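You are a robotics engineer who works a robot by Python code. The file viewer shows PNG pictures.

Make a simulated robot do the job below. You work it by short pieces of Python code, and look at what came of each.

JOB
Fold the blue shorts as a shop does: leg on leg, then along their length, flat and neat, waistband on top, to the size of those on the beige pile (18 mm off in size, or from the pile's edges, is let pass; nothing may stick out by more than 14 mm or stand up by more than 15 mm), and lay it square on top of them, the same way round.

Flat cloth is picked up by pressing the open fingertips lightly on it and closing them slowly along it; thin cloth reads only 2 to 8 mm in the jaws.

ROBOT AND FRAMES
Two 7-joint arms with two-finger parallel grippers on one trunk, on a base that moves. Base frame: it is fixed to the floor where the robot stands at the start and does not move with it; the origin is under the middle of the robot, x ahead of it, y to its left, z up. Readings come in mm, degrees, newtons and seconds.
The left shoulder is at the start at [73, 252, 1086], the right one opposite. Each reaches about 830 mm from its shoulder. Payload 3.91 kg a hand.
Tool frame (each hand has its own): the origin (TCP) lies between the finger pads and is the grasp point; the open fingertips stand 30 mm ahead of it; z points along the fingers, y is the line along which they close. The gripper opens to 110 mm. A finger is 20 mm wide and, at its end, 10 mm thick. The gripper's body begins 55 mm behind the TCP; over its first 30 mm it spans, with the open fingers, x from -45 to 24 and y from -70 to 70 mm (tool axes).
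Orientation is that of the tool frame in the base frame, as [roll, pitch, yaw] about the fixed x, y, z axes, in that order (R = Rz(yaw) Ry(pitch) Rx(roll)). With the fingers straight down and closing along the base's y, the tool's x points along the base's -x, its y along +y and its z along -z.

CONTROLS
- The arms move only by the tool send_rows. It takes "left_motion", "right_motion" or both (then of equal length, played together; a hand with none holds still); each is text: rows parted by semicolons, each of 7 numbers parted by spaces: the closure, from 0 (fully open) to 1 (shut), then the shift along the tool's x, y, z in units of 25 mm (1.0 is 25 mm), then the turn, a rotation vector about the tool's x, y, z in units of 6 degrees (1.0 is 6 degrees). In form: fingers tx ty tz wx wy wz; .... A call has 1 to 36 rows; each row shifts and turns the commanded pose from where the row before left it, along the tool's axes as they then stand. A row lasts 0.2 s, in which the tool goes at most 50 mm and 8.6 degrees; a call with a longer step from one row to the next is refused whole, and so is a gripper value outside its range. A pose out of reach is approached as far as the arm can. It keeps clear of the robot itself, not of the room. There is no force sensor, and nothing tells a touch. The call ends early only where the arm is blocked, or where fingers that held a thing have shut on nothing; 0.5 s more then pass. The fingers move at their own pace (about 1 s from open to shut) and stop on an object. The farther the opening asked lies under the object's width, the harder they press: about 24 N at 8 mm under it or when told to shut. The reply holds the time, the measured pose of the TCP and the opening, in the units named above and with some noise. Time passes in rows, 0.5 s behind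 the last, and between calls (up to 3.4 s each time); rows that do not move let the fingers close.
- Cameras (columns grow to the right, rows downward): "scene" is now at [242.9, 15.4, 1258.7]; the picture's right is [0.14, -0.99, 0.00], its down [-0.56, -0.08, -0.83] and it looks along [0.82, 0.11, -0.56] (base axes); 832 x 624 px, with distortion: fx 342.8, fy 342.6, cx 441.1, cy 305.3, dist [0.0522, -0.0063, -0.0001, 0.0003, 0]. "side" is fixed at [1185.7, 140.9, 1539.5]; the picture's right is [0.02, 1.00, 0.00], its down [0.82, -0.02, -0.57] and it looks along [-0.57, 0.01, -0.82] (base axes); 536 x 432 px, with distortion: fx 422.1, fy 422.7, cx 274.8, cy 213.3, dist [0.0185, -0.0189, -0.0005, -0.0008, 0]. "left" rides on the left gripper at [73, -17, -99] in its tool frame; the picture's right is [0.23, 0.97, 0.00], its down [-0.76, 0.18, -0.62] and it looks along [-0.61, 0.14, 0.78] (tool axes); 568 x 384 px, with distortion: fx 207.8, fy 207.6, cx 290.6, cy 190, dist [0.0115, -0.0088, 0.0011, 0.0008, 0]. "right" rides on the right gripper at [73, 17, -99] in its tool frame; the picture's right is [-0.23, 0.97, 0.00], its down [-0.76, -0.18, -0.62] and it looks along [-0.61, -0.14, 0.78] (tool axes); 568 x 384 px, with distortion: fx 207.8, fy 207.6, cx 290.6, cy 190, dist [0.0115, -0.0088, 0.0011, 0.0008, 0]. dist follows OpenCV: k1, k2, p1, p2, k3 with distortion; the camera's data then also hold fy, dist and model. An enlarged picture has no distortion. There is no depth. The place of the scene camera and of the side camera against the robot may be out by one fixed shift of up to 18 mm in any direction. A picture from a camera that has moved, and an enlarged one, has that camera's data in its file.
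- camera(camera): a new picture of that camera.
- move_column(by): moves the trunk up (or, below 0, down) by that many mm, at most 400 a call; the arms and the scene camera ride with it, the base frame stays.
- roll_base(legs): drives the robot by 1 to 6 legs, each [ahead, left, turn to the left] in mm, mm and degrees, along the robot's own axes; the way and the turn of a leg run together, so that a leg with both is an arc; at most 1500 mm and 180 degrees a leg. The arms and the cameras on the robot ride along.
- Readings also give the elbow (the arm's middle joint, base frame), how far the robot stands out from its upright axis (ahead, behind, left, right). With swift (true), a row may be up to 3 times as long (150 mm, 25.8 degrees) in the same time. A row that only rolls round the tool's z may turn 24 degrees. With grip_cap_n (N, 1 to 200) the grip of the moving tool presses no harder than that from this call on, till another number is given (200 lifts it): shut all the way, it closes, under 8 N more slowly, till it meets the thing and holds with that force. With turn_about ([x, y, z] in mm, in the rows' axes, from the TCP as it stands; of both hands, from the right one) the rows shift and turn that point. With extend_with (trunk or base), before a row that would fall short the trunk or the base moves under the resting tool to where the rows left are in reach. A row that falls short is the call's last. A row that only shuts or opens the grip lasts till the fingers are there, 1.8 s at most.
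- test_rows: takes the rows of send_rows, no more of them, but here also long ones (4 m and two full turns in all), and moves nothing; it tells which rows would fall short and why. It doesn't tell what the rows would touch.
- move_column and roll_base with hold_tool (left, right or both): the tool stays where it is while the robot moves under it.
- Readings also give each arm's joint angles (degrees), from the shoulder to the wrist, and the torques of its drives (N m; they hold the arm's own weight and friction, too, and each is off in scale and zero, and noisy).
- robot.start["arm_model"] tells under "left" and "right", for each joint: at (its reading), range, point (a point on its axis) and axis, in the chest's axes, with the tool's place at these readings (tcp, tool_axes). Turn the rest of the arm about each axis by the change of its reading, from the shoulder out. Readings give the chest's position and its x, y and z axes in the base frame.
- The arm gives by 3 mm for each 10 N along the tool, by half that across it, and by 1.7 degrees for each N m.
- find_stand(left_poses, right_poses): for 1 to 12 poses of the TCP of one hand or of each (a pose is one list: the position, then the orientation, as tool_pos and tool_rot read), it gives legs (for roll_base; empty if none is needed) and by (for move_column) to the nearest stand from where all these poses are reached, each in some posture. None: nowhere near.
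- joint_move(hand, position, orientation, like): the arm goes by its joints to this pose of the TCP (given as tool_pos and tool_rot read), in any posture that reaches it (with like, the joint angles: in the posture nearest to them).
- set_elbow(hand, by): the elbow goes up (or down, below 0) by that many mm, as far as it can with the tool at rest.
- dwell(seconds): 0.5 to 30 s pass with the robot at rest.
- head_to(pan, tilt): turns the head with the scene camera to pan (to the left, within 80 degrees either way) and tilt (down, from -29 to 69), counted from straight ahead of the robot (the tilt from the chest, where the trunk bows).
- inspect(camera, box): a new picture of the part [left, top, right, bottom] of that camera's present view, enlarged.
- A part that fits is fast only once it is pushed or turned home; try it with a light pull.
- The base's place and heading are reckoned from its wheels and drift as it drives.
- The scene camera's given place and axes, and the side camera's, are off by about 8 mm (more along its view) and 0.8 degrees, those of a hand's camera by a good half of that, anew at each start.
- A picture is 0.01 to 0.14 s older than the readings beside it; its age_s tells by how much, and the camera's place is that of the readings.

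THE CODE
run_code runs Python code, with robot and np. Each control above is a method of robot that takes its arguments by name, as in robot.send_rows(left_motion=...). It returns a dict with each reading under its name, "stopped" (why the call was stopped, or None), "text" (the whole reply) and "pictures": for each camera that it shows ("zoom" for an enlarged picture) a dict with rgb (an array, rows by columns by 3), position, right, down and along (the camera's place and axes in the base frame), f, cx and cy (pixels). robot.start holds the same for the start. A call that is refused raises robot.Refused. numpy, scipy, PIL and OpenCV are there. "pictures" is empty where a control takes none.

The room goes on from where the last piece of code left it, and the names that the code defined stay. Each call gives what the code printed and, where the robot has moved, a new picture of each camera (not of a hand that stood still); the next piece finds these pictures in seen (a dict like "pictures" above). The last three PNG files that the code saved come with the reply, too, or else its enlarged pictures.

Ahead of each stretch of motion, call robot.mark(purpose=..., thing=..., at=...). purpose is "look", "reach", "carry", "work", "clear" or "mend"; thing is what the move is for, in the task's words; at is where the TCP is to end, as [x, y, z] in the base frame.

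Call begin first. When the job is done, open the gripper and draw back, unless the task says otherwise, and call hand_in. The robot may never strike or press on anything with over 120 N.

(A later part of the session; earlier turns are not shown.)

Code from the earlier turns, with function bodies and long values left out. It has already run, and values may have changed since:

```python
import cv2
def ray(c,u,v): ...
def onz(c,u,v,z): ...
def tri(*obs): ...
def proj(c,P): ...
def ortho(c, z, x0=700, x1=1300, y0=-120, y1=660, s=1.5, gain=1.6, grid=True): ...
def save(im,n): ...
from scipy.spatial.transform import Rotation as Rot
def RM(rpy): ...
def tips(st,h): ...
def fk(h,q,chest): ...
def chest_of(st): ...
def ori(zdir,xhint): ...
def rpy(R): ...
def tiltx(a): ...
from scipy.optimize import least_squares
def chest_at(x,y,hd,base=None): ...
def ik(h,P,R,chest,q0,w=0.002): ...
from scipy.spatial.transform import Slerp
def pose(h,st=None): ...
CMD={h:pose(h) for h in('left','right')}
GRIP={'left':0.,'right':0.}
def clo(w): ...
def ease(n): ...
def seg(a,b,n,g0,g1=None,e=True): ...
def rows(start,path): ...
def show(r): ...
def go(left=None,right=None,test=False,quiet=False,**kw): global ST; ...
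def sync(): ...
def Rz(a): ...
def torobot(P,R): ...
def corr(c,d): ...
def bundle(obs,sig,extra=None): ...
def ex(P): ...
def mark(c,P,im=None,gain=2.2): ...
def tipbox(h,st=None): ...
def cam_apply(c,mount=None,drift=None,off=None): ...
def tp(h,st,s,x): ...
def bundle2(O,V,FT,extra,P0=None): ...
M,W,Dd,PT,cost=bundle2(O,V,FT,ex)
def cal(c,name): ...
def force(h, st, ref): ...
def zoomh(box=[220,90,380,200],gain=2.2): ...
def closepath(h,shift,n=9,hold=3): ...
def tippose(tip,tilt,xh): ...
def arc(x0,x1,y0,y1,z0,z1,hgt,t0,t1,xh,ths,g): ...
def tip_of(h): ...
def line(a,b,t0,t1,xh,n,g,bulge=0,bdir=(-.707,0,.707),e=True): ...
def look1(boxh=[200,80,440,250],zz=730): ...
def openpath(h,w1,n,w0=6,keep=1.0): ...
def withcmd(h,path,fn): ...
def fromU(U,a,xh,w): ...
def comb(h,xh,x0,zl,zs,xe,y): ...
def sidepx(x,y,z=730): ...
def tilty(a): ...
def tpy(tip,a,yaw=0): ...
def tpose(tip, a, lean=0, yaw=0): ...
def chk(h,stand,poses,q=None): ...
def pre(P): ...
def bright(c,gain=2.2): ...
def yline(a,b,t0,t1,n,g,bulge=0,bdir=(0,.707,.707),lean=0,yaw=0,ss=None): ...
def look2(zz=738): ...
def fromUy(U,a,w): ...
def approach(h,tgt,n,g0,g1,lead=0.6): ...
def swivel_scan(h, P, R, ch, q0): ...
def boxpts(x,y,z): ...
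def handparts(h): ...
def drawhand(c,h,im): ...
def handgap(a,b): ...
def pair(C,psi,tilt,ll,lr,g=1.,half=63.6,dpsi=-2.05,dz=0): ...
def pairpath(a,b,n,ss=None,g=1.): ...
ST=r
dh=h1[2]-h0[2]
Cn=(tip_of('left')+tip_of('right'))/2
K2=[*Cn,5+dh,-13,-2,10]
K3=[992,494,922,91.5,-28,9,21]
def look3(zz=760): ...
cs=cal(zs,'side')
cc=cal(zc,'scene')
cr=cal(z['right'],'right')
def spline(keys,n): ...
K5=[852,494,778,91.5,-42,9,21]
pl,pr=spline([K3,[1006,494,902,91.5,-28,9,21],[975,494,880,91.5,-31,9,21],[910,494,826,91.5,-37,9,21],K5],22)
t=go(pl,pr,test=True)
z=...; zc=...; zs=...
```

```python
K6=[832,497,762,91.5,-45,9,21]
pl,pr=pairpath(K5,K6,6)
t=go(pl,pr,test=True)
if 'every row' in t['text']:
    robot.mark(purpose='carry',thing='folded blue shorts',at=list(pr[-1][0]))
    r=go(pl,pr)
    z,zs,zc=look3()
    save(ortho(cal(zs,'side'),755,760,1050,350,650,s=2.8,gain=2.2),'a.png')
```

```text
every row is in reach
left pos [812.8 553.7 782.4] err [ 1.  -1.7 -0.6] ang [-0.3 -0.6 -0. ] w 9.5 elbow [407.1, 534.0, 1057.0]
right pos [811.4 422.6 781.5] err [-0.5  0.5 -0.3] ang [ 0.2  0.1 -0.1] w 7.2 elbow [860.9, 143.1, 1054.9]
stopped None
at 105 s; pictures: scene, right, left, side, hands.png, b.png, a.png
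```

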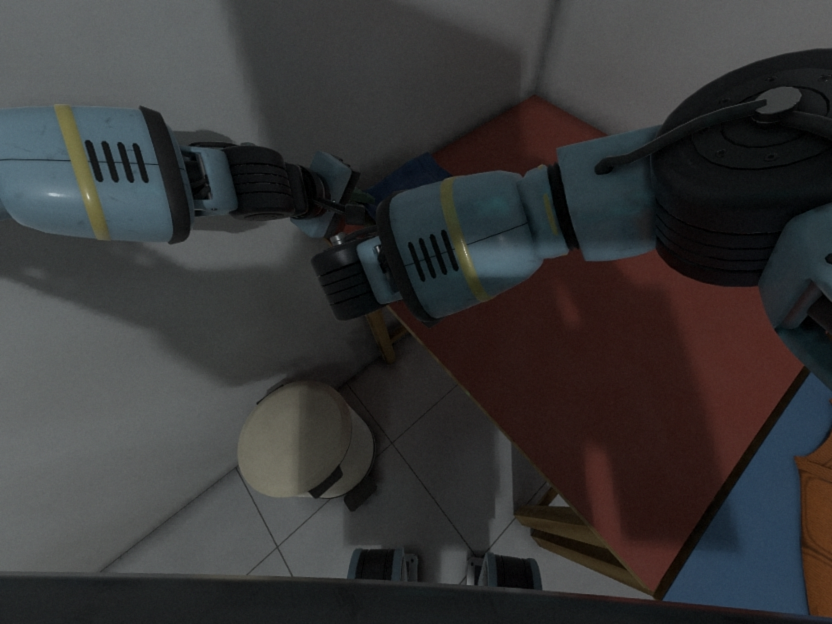

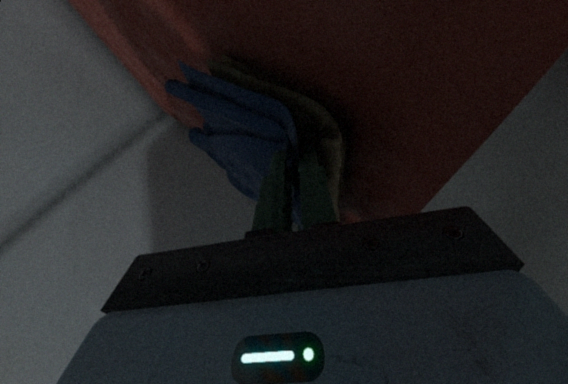

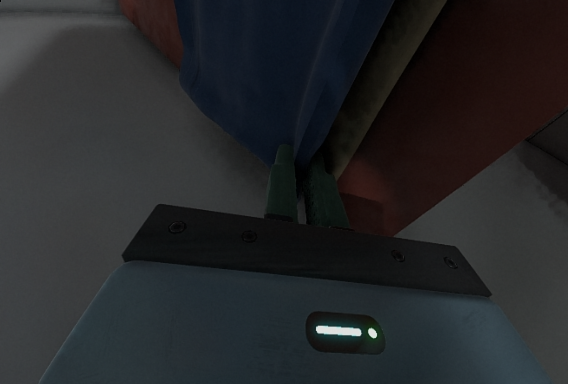

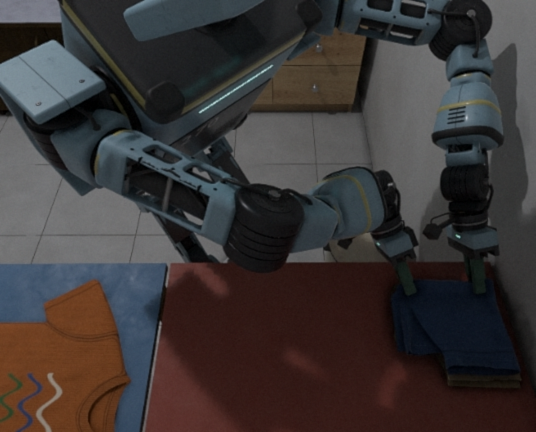

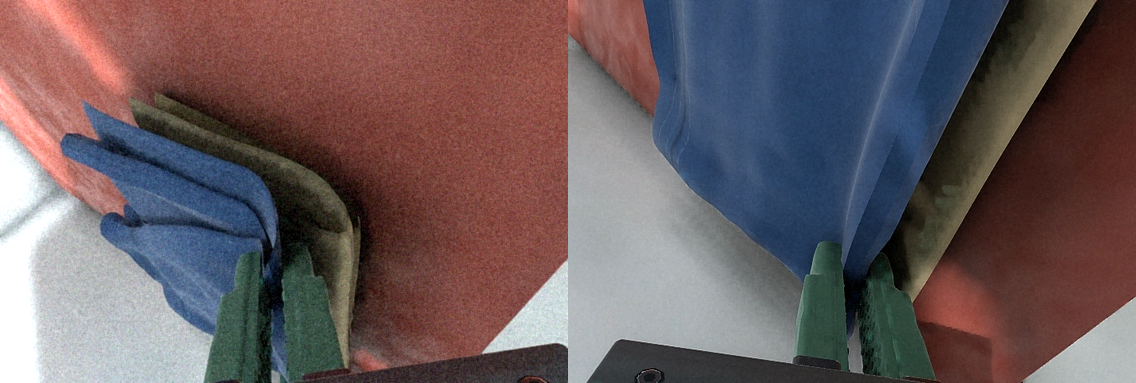

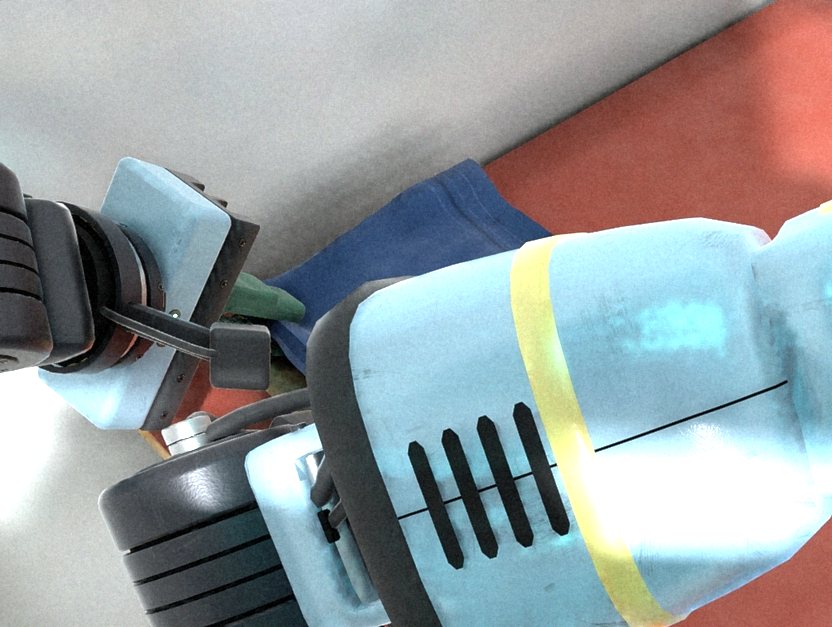

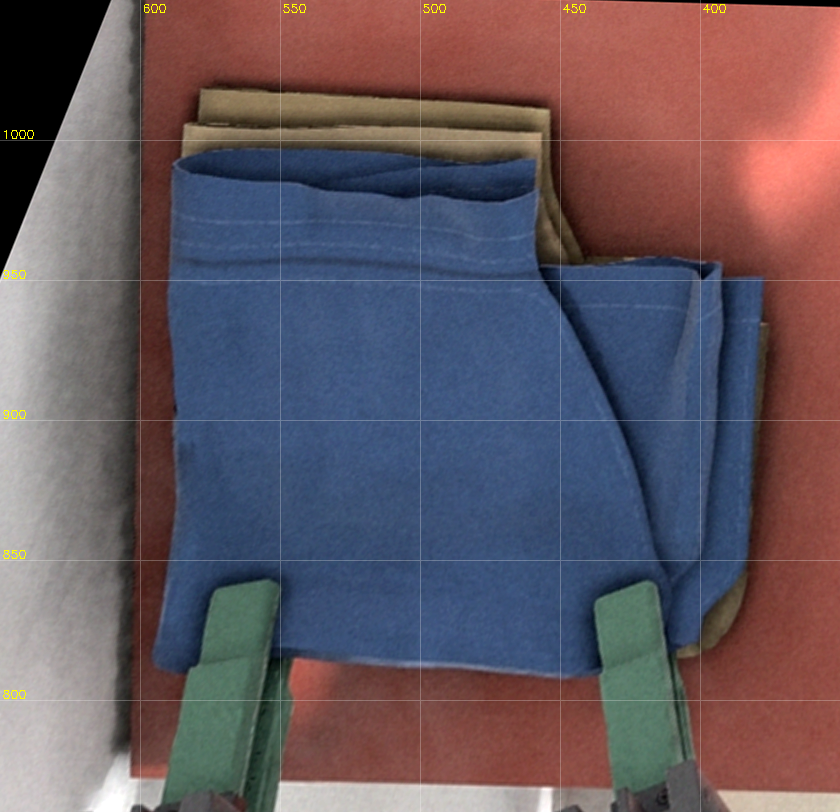

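```python
pl=openpath('left',36,4,9.5);pr=openpath('right',36,4,7)
def retreat(P,n=5):
    p,R,g_=P[-1];return [(p+np.array([-38*s,0,1*s]),R,g_) for s in ease(n)]
pl+=retreat(pl);pr+=retreat(pr)
t=go(pl,pr,test=True)
print(ik('left',pl[-1][0],pl[-1][1],chest_of(ST),ST['left_joint angles']))
if 'every row' in t['text']:
    robot.mark(purpose='clear',thing='folded blue shorts',at=list(pr[-1][0]))
    r=go(pl,pr)
    z,zs,zc=look3()
    save(ortho(cal(zs,'side'),755,760,1050,350,650,s=2.8,gain=2.2),'a.png')
```

```text
every row is in reach
(array([ 119.5,   43.8, -116.3,   97.3,   43.7,  -26. ,  136.9]), np.float64(0.0010771455209520066), array([ 377.3,  539.6, 1067. ]))
left pos [783.9 555.9 792.1] err [ 0.7  0.3 -1.2] ang [-0.3 -0.5 -0.1] w 36.5 elbow [375.0, 539.0, 1063.1]
right pos [783.  421.8 792.2] err [-1.1 -0.6 -0.9] ang [ 0.   0.4 -0.1] w 36.1 elbow [848.9, 149.1, 1056.2]
stopped None
at 107 s; pictures: scene, right, left, side, hands.png, b.png, a.png
```

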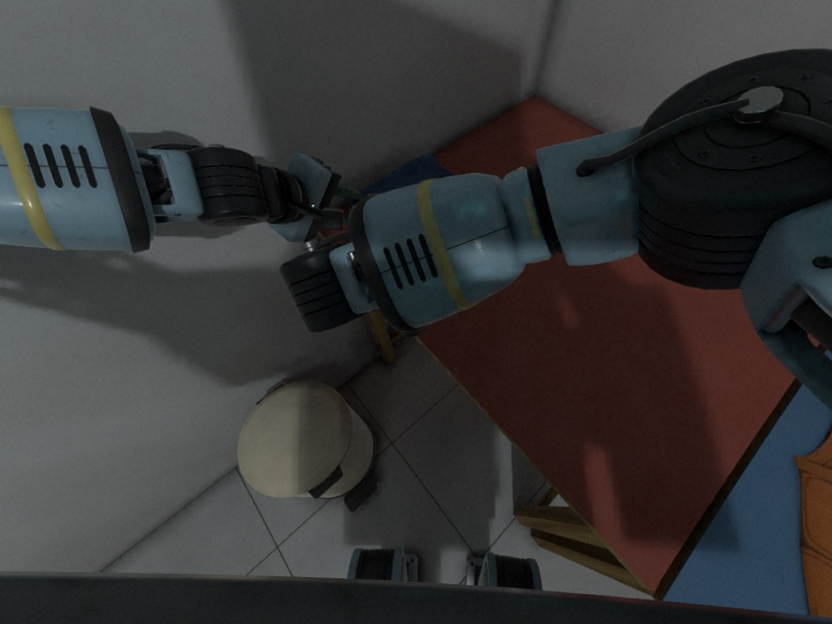

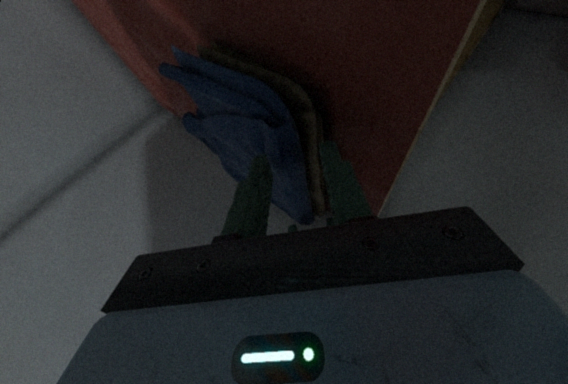

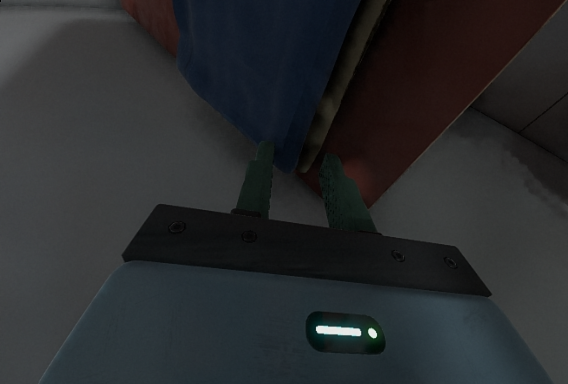

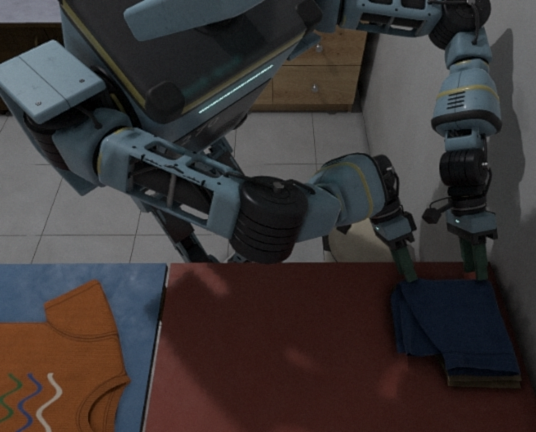

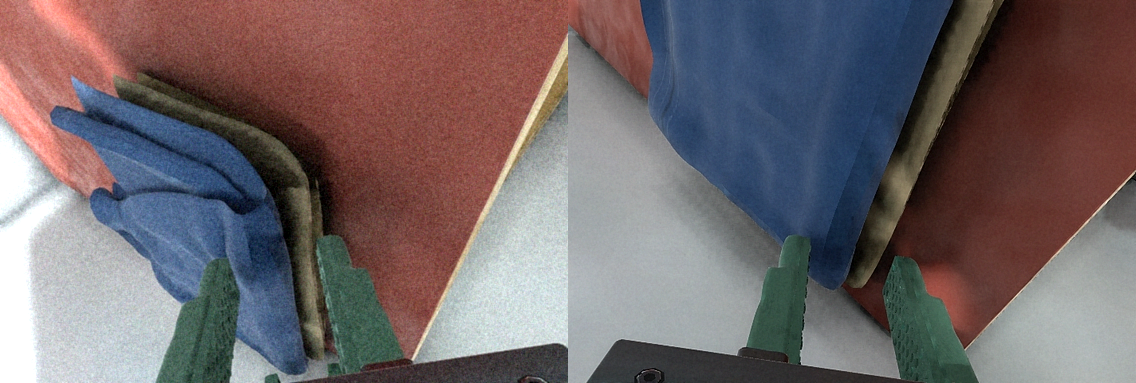

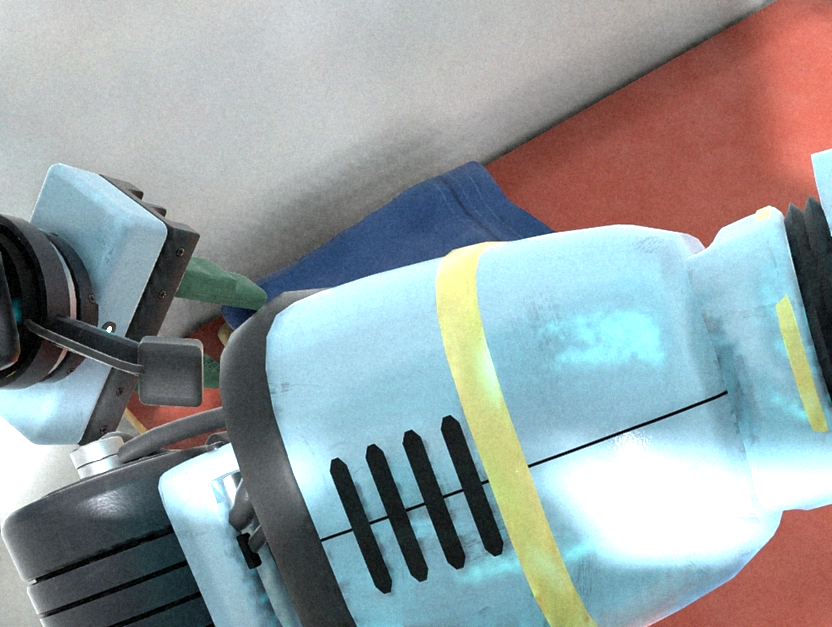

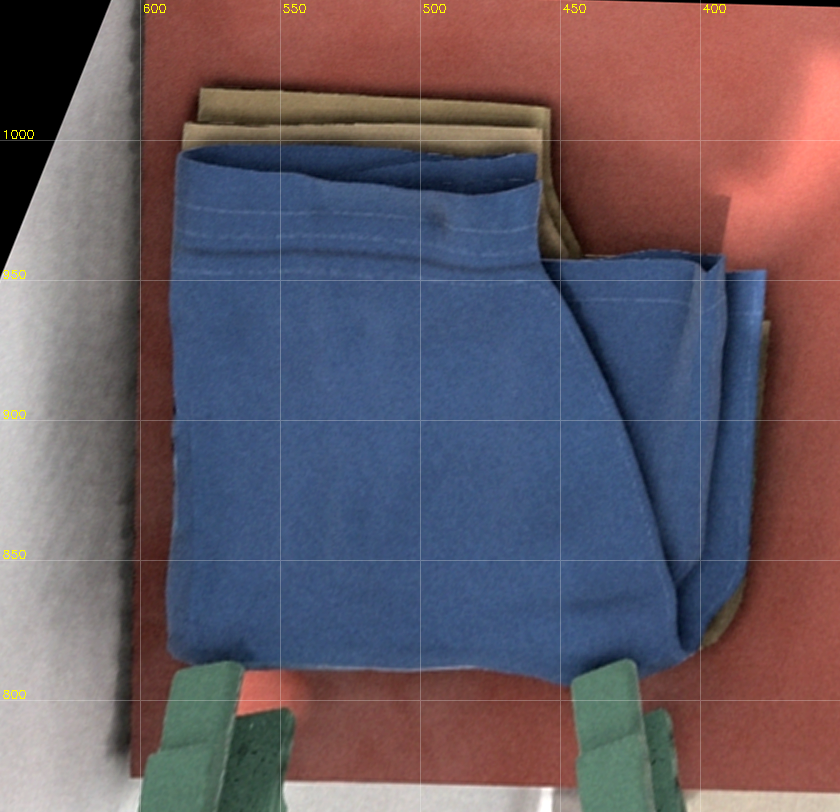

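```python
S10=dict(seen)
zr10=robot.inspect(camera='right',box=[150,35,350,230])['pictures']['zoom'];save(cv2.resize(bright(zr10,3.4),None,fx=1.8,fy=1.8,interpolation=cv2.INTER_CUBIC),'a.png')
zr10b=robot.inspect(camera='right',box=[150,40,270,160])['pictures']['zoom'];save(cv2.resize(bright(zr10b,3.6),None,fx=1.8,fy=1.8,interpolation=cv2.INTER_CUBIC),'b.png')
zs10=robot.inspect(camera='side',box=[382,270,530,395])['pictures']['zoom'];save(cv2.resize(bright(zs10,2.6),None,fx=1.8,fy=1.8,interpolation=cv2.INTER_CUBIC),'c.png')
```

```text
at 107 s; pictures: a.png, b.png, c.png
```

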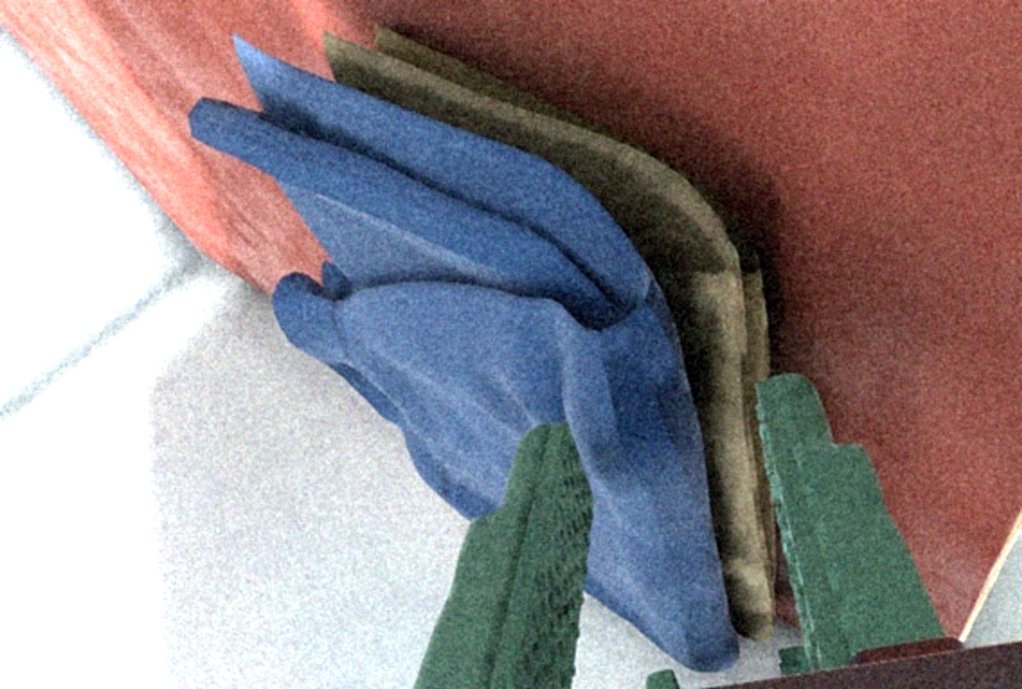

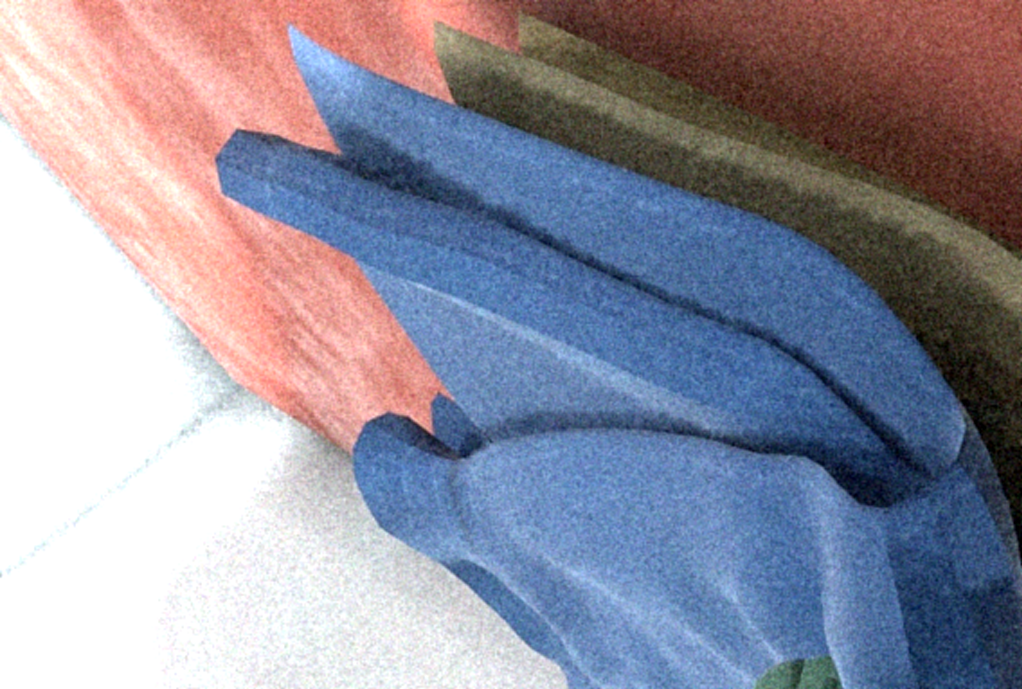

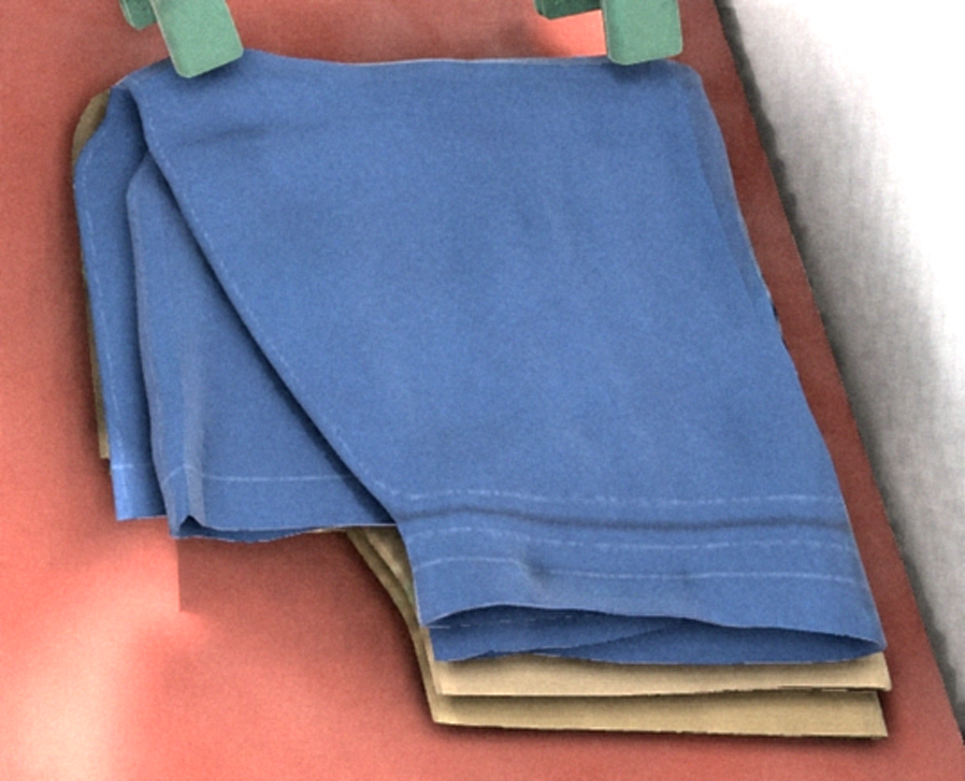

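```python
cs=cal(zs10,'side')
def U(p): return ((p[0]+.5)/1.8-.5,(p[1]+.5)/1.8-.5)
known=[(zr10,U((325,32)),PT['p_h2']),(zr10b,U((437,22)),PT['p_h2']),(zr10b,U((520,14)),PT['p_h2b']),(zr10,U((735,272)),PT['p_fc']),(zr10,U((750,632)),np.array([815,588,739.]))]
def f(x): return np.r_[np.concatenate([proj(cam_apply(c,M['right'],None,x),P)[0]-uv for c,uv,P in known])/3,x[:3]/8,x[3:]/.6]
s=least_squares(f,np.zeros(6));off=s.x;print(off,s.fun[:10])
ra=cam_apply(zr10,M['right'],None,off);rb=cam_apply(zr10b,M['right'],None,off)
for n,(c,p),q in(('pile h2',(rb,(437,22)),(101,458)),('A hem',(rb,(290,24)),(117,520)),('B hem top',(rb,(218,165)),(185,515)),('B hem low',(rb,(238,130)),(172,540)),('A waist',(rb,(365,425)),(422,625)),('B waist',(rb,(438,394)),(437,661)),('waist seam',(rb,(462,460)),(398,524)),('nose seam',(ra,(600,330)),(128,88)),('hump edge',(ra,(550,298)),(147,135)),('ear',(ra,(715,665)),(695,72))):
    print(n,tri((c,*U(p)),(cs,*U(q))))
# where the top edge / silhouettes would be for several heights
im=cv2.resize(bright(zr10,3.4),None,fx=1.8,fy=1.8,interpolation=cv2.INTER_CUBIC)
edge=[(128,88),(147,135),(165,180),(210,265),(270,360),(330,440),(398,524),(422,625)]
for zz,col in((755,(255,255,0)),(765,(0,255,0)),(775,(255,0,0))):
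    P=np.array([onz(cs,*U(p),zz) for p in edge]);cv2.polylines(im,[(proj(ra,P)*1.8).astype(np.int32)],False,col,1)
    P=np.array([onz(cs,*U(p),zz) for p in[(180,60),(250,52),(330,64),(480,60),(690,66)]]);cv2.polylines(im,[(proj(ra,P)*1.8).astype(np.int32)],False,col,1)
save(im,'a.png')
```

```text
[  7.5 -10.6   1.6  -1.    1.2   0.3] [-0.  -0.5  0.  -0.6  0.9 -0.4 -2.9  1.7  3.4 -0.3]
pile h2 (array([930.2, 380.7, 738.3]), [0.5, 0.5])
A hem (array([951.9, 378.8, 749.6]), [0.7, 0.7])
B hem top (array([957.3, 391.1, 770. ]), [0.5, 0.5])
B hem low (array([961.7, 389.4, 762.6]), [0.6, 0.6])
A waist (array([988.2, 452.8, 768.4]), [1.0, 1.0])
B waist (array([993.8, 461.5, 749.7]), [0.5, 0.5])
waist seam (array([959.5, 454.3, 764.2]), [0.4, 0.4])
nose seam (array([823.6, 402.2, 767.1]), [0.2, 0.2])
hump edge (array([839.5, 404.5, 764.9]), [1.5, 1.5])
ear (array([822.3, 583.3, 764.9]), [0.4, 0.4])
at 107 s; pictures: a.png
```

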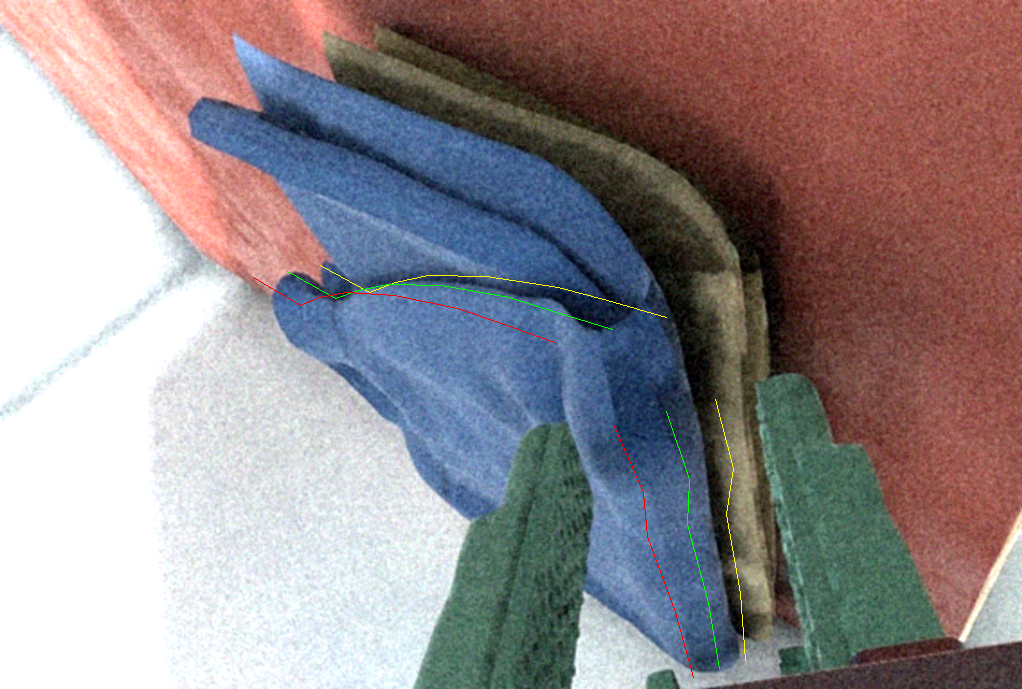

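```python
im=cv2.resize(bright(zs10,2.6),None,fx=1.8,fy=1.8,interpolation=cv2.INTER_CUBIC)
for h,obsuv in(('right',(212,70)),('left',(645,61))):
    p,R=pose(h);w=ST[h+'_grip_width'];yv=R[:,1]*np.sign(R[2,1]);P=p+30*R[:,2]+yv*(w/2+4)
    print(h,P,onz(cs,*U(obsuv),P[2]-2))
gn=clo(10)
pl=seg(CMD['left'],tpose([655,500,905],-15,3,65),14,GRIP['left'],0.)
tgt=tpose([829,433,795],-3,4,91.5)
pr=seg(CMD['right'],tgt,14,GRIP['right'],gn)
pr=[(p+[0,0,18*np.sin(np.pi*(i+1)/14)],R,g_) for i,(p,R,g_) in enumerate(pr)]
print([round(handgap(a,b)) for a,b in zip(pl,pr)])
print([round((p+30*R[:,2]-R[:,1]*np.sign(R[2,1])*((1-g_)*55+8))[2]) for p,R,g_ in pr])
t=go(pl,pr,test=True)
q=ST['left_joint angles']
for k in(2,5,8,11,13):
    q,e,el=ik('left',pl[k][0],pl[k][1],chest_of(ST),q);print(q.round(),el.round())
```

```text
right [818.1 433.4 787.8] [826.8 423.1 785.8]
left [820.5 561.4 787.2] [827.2 557.8 785.2]
[6, 4, 10, 14, 16, 18, 26, 41, 61, 67, 75, 86, 97, 105]
[760, 766, 772, 778, 783, 788, 792, 795, 797, 799, 799, 798, 797, 794]
every row is in reach
[ 128.   46. -122.  102.   59.  -27.  122.] [ 364.  541. 1101.]
[ 135.   50. -122.  107.   79.  -35.  100.] [ 338.  539. 1128.]
[ 141.   53. -120.  111.   92.  -48.   85.] [ 315.  535. 1147.]
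[ 146.   55. -119.  113.  100.  -59.   76.] [ 300.  530. 1162.]
[ 148.   56. -118.  114.  103.  -64.   73.] [ 295.  528. 1168.]
at 107 s; pictures: scene, side
```

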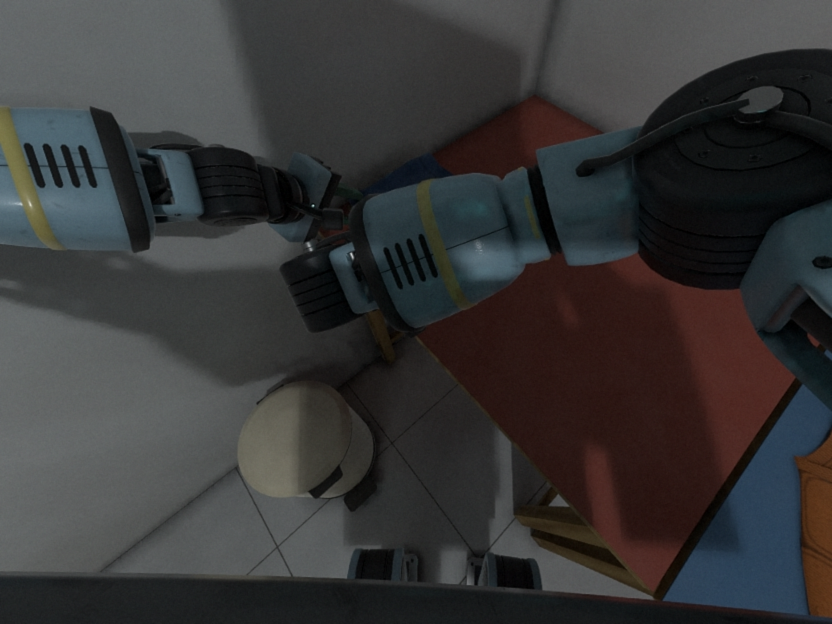

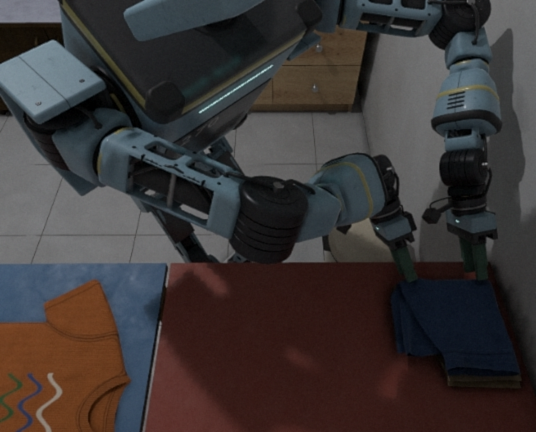

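```python
OFFR=np.array([-8.7,10.3,0])
n=17
def blend(a,b,sp,sr):
    return a[0]+(b[0]-a[0])*sp,Slerp([0,1],Rot.from_matrix([a[1],b[1]]))(float(np.clip(sr,0,1))).as_matrix()
def sm(t): t=np.clip(t,0,1);return t*t*(3-2*t)
TL=tpose([655,500,905],-15,3,65);TR=tpose(np.array([830,433,797])+OFFR,-3,4,91.5)
pl=[];pr=[]
for k in range(1,n+1):
    a=sm(k/13);pl.append(blend(CMD['left'],TL,np.array([a,sm((k-4)/11),a]),sm((k-3)/12))+(GRIP['left']*(1-a),))
    b=sm((k-4)/13);p,R=blend(CMD['right'],TR,np.array([b,b,sm(k/9)]),b);pr.append((p,R,GRIP['right']+(gn-GRIP['right'])*b))
print([round(handgap(a,b)) for a,b in zip(pl,pr)])
t=go(pl,pr,test=True)
if 'every row' in t['text']:
    robot.mark(purpose='reach',thing='folded blue shorts',at=list(pr[-1][0]))
    r=go(pl,pr)
    zr11=robot.inspect(camera='right',box=[150,60,390,225])['pictures']['zoom'];save(cv2.resize(bright(zr11,3.2),None,fx=1.8,fy=1.8,interpolation=cv2.INTER_CUBIC),'a.png')
    zl11=robot.inspect(camera='left',box=[130,60,450,250])['pictures']['zoom'];save(cv2.resize(bright(zl11,2.8),None,fx=1.8,fy=1.8,interpolation=cv2.INTER_CUBIC),'b.png')
    zs11=robot.inspect(camera='side',box=[382,270,530,395])['pictures']['zoom'];save(cv2.resize(bright(zs11,2.6),None,fx=1.8,fy=1.8,interpolation=cv2.INTER_CUBIC),'c.png')
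```

```text
[5, 6, 11, 21, 29, 32, 29, 27, 33, 48, 60, 63, 69, 78, 86, 92, 94]
every row is in reach
left pos [647.1 502.3 932.4] err [-0.2  0.4 -1.5] ang [-0.2 -0.5  0.1] w 108.7 elbow [292.0, 528.0, 1164.0]
right pos [818.6 441.  825.8] err [-1.2 -0.2 -1.1] ang [-0.2  0.  -0.1] w 10.3 elbow [881.0, 130.2, 1048.2]
stopped None
at 111 s; pictures: scene, right, left, side, a.png, b.png, c.png
```

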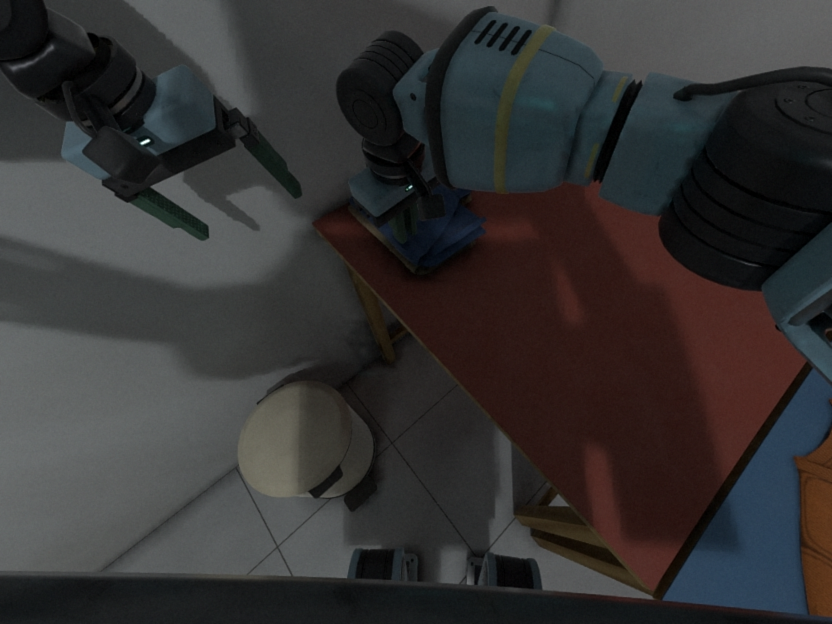

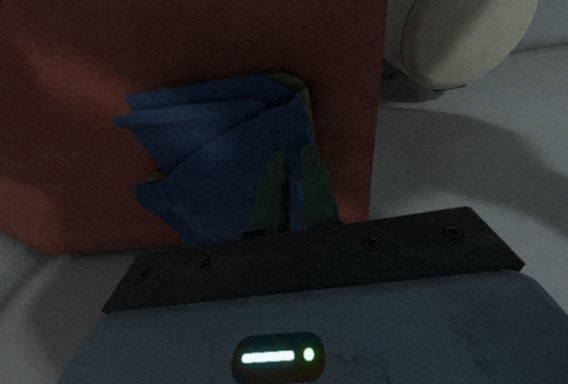

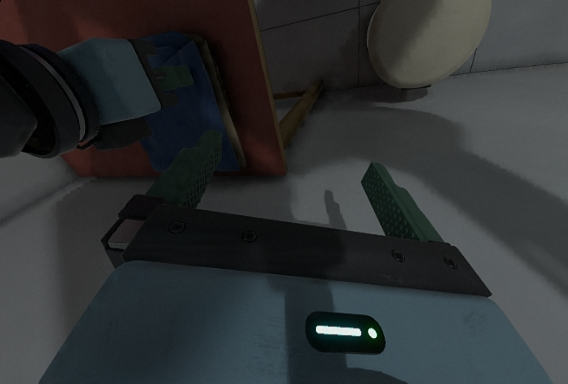

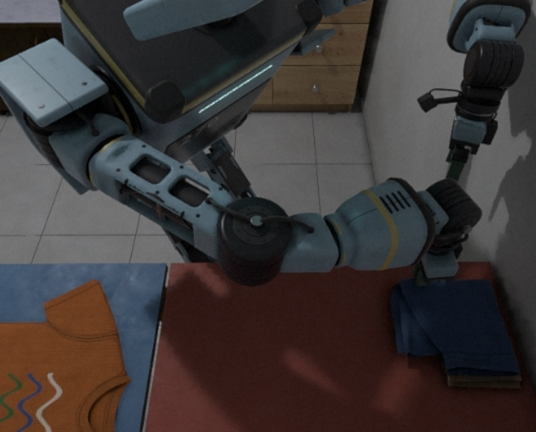

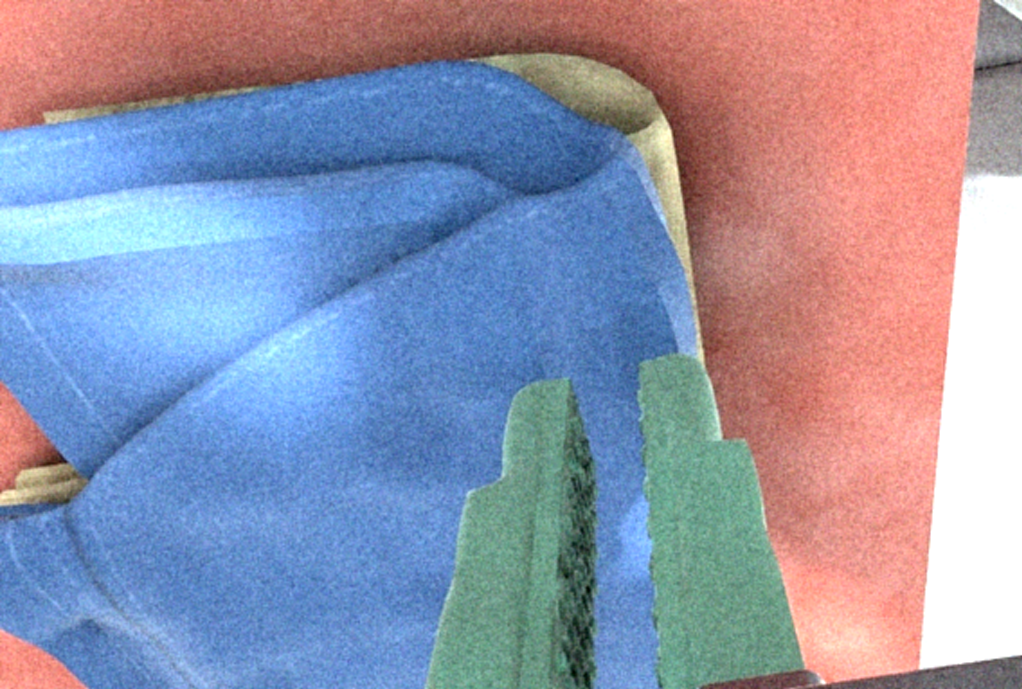

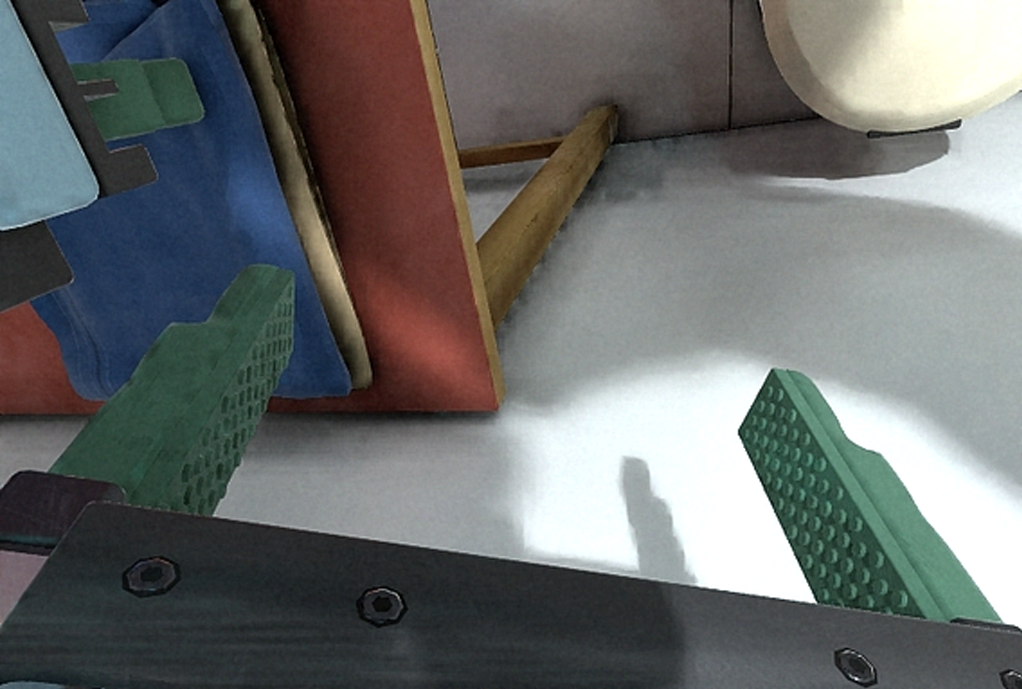

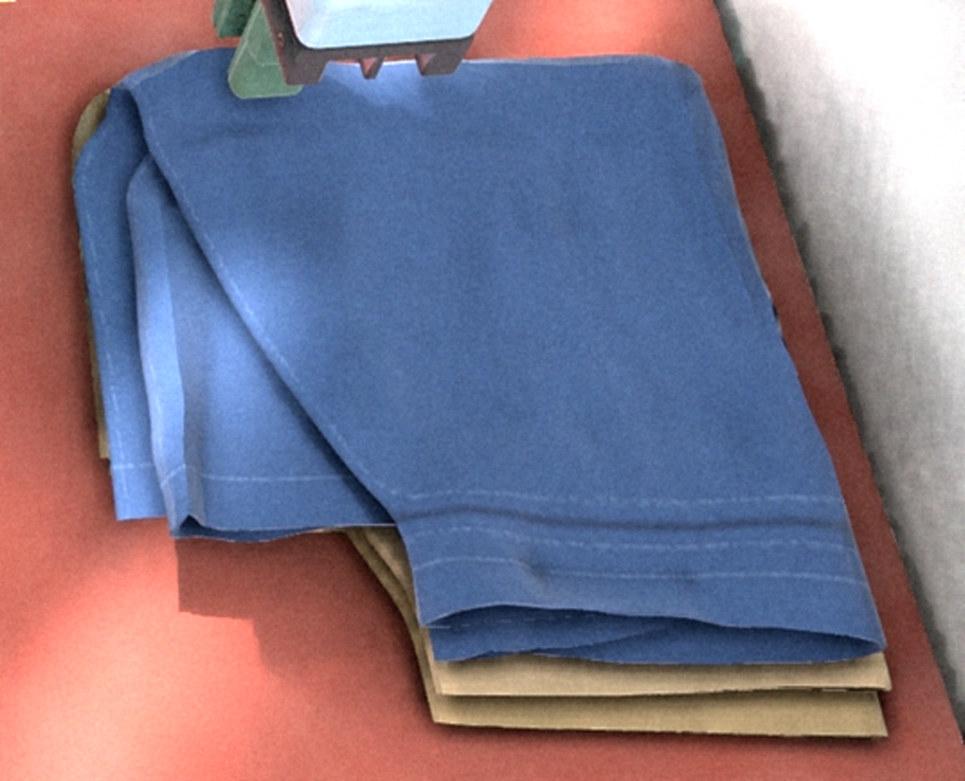

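```python
cs11=cal(zs11,'side');print('far finger tip seen',onz(cs11,*U((266,97)),794),'hump',onz(cs11,*U((230,50)),776))
P1=np.array([827,430,0])+OFFR
robot.mark(purpose='work',thing='folded blue shorts',at=list(P1+[0,0,783]))
pr=seg(CMD['right'],tpose(P1+[0,0,760],-2,2,91.5),4,gn)+[tpose(P1+[0,0,z_],-2,2,91.5)+(gn,) for z_ in(755,752)]
r=go(right=pr)
zz=robot.inspect(camera='left',box=[130,20,290,180])['pictures']['zoom'];save(cv2.resize(bright(zz,2.8),None,fx=1.6,fy=1.6,interpolation=cv2.INTER_CUBIC),'b.png')
zz=robot.inspect(camera='right',box=[200,80,380,205])['pictures']['zoom'];save(cv2.resize(bright(zz,3.2),None,fx=1.6,fy=1.6,interpolation=cv2.INTER_CUBIC),'a.png')
```

```text
far finger tip seen [840.1 434.5 794. ] hump [815.6 433.9 776. ]
right pos [815.8 439.5 782.3] err [-1.5  0.3  0.3] ang [0.1 0.3 0. ] w 10.3 elbow [868.0, 133.9, 1026.0]
stopped None
at 112 s; pictures: scene, right, side, b.png, a.png
```

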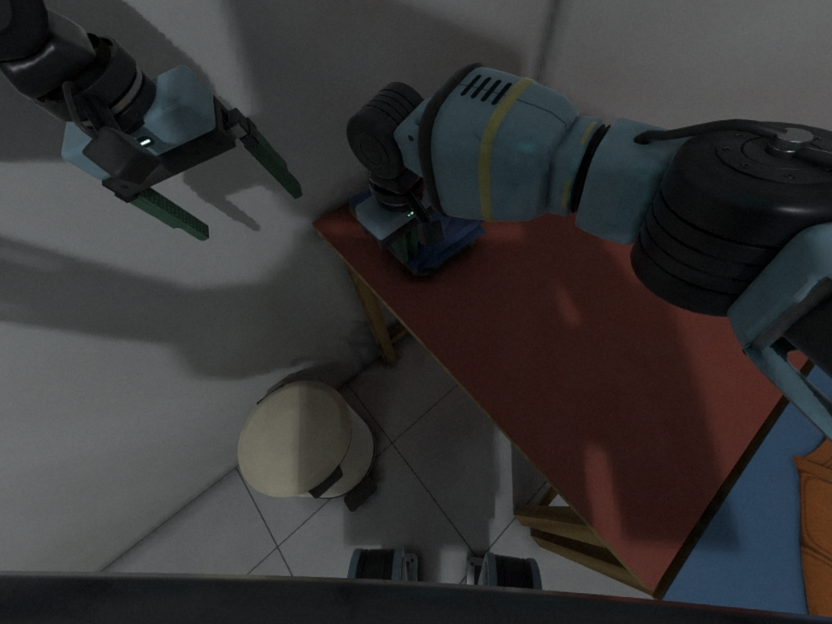

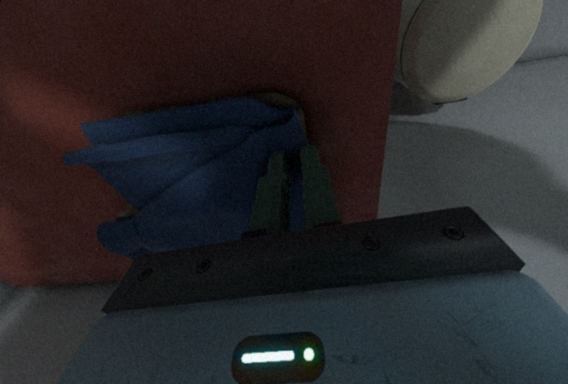

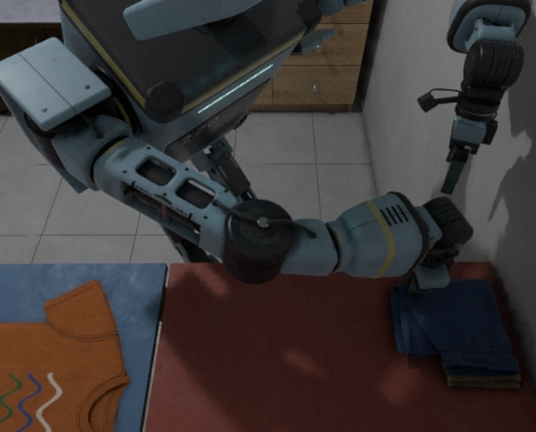

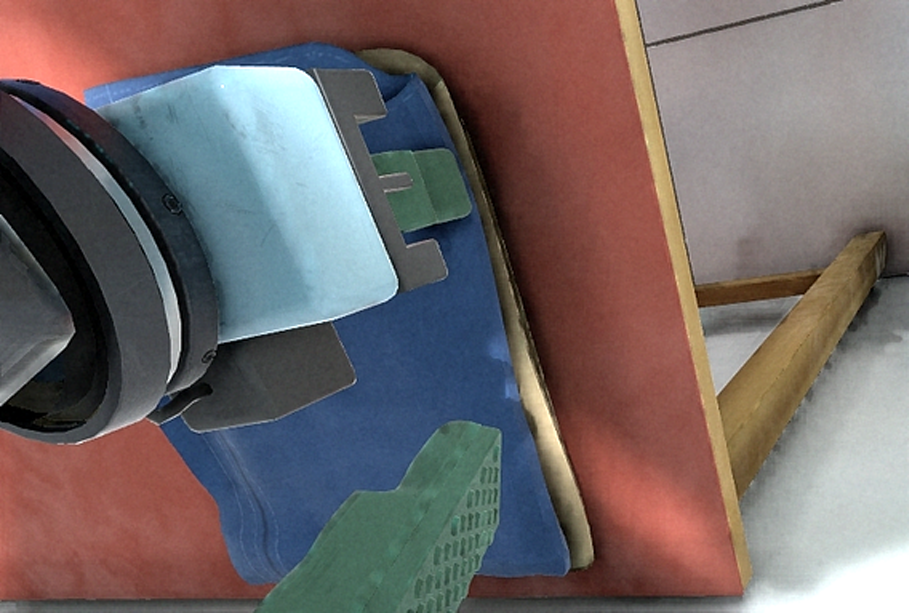

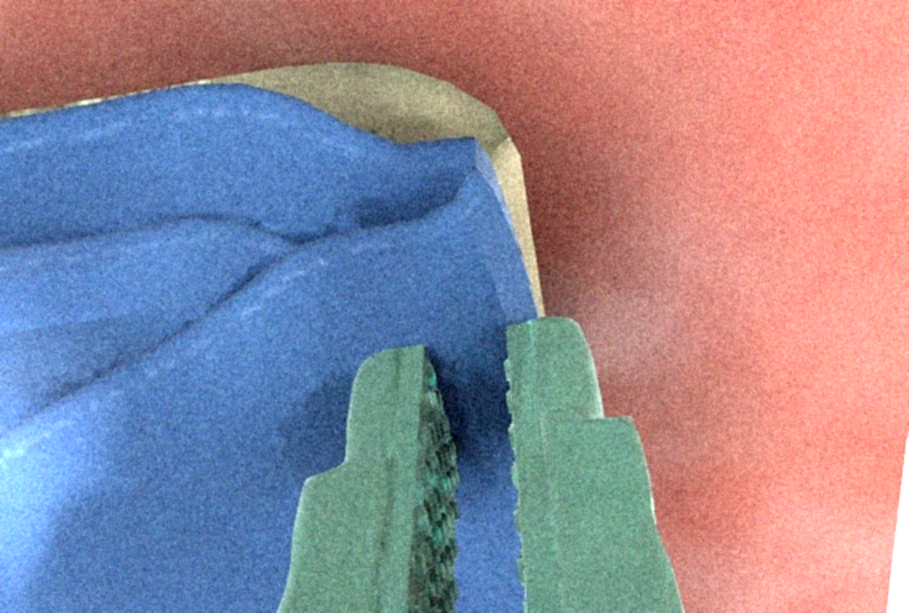

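```python
P2=np.array([974,470,0])+OFFR
robot.mark(purpose='reach',thing='waistband of the blue shorts',at=list(P2+[0,0,822]))
pr=[tpose(P1+[0,0,765],-2,2,91.5)+(gn,),tpose(P1+[3,1,785],-2,2,91.5)+(gn,)]
pr+=seg(pr[-1][:2],tpose(P2+[0,0,794],-2,2,91.5),7,gn)
t=go(right=pr,test=True)
if 'every row' in t['text']:
    r=go(right=pr)
    zr12=robot.inspect(camera='right',box=[220,60,520,260])['pictures']['zoom'];save(cv2.resize(bright(zr12,3.2),None,fx=1.8,fy=1.8,interpolation=cv2.INTER_CUBIC),'a.png')
    zl12=robot.inspect(camera='left',box=[110,20,290,180])['pictures']['zoom'];save(cv2.resize(bright(zl12,2.8),None,fx=1.8,fy=1.8,interpolation=cv2.INTER_CUBIC),'b.png')
    zc12=robot.inspect(camera='scene',box=[335,150,505,290])['pictures']['zoom'];save(bright(zc12,3.2),'c.png')
```

```text
right hand would fall short: row 6, 7, 8, 9 (row 6: the arm would meet the robot's body; short by 4.0 mm and 0.0 degrees; no clear posture reaches the last pose from here; it does with the base 100.0 mm ahead and 0.0 to the left; it does with the tool turned by [30.0, 1.0, 1.0] degrees about the base axes; with extend_with the robot looks for a place from which the rows are in reach)
at 112 s; pictures: scene, side
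```

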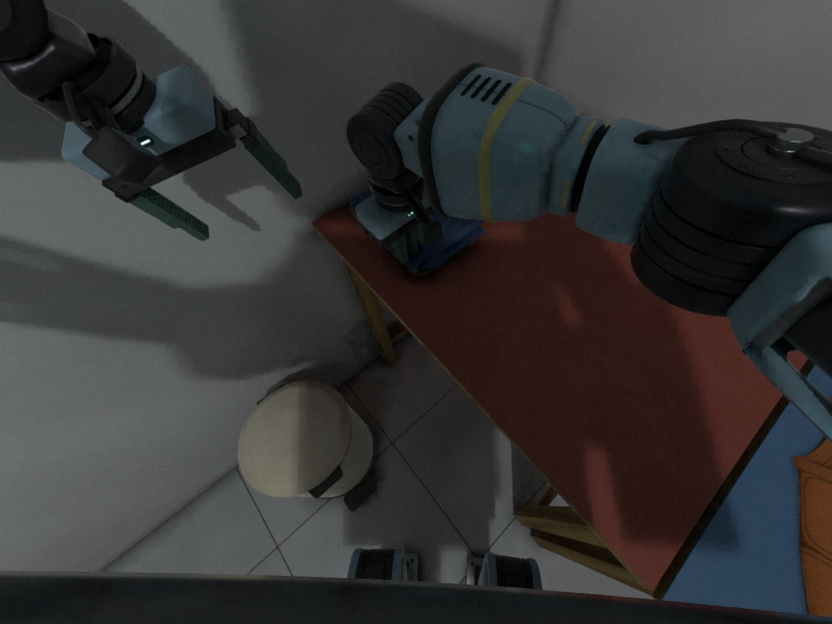

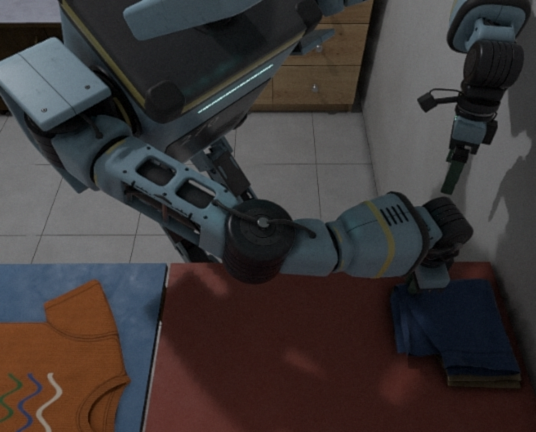

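```python
P3=np.array([942,400,0])+OFFR
pr=[tpose(P1+[0,0,765],-2,2,91.5)+(gn,),tpose(P1+[3,-1,785],-2,3,91.5)+(gn,)]
pr+=seg(pr[-1][:2],tpose(P3+[0,0,796],-3,16,91.5),6,gn)
t=go(right=pr,test=True)
if 'every row' in t['text']:
    robot.mark(purpose='reach',thing='folded blue shorts',at=list(pr[-1][0]))
    r=go(right=pr)
    zr12=robot.inspect(camera='right',box=[200,90,480,260])['pictures']['zoom'];save(cv2.resize(bright(zr12,3.2),None,fx=1.8,fy=1.8,interpolation=cv2.INTER_CUBIC),'a.png')
    zl12=robot.inspect(camera='left',box=[110,20,290,180])['pictures']['zoom'];save(cv2.resize(bright(zl12,2.8),None,fx=1.8,fy=1.8,interpolation=cv2.INTER_CUBIC),'b.png')
    zc12=robot.inspect(camera='scene',box=[335,150,505,290])['pictures']['zoom'];save(bright(zc12,3.2),'c.png')
```

```text
every row is in reach
right pos [931.  401.3 823.9] err [-1.  -0.7 -0.9] ang [-0.3 -0.1  0. ] w 10.3 elbow [967.9, 47.1, 1042.1]
stopped None
at 114 s; pictures: scene, right, side, a.png, b.png, c.png
```

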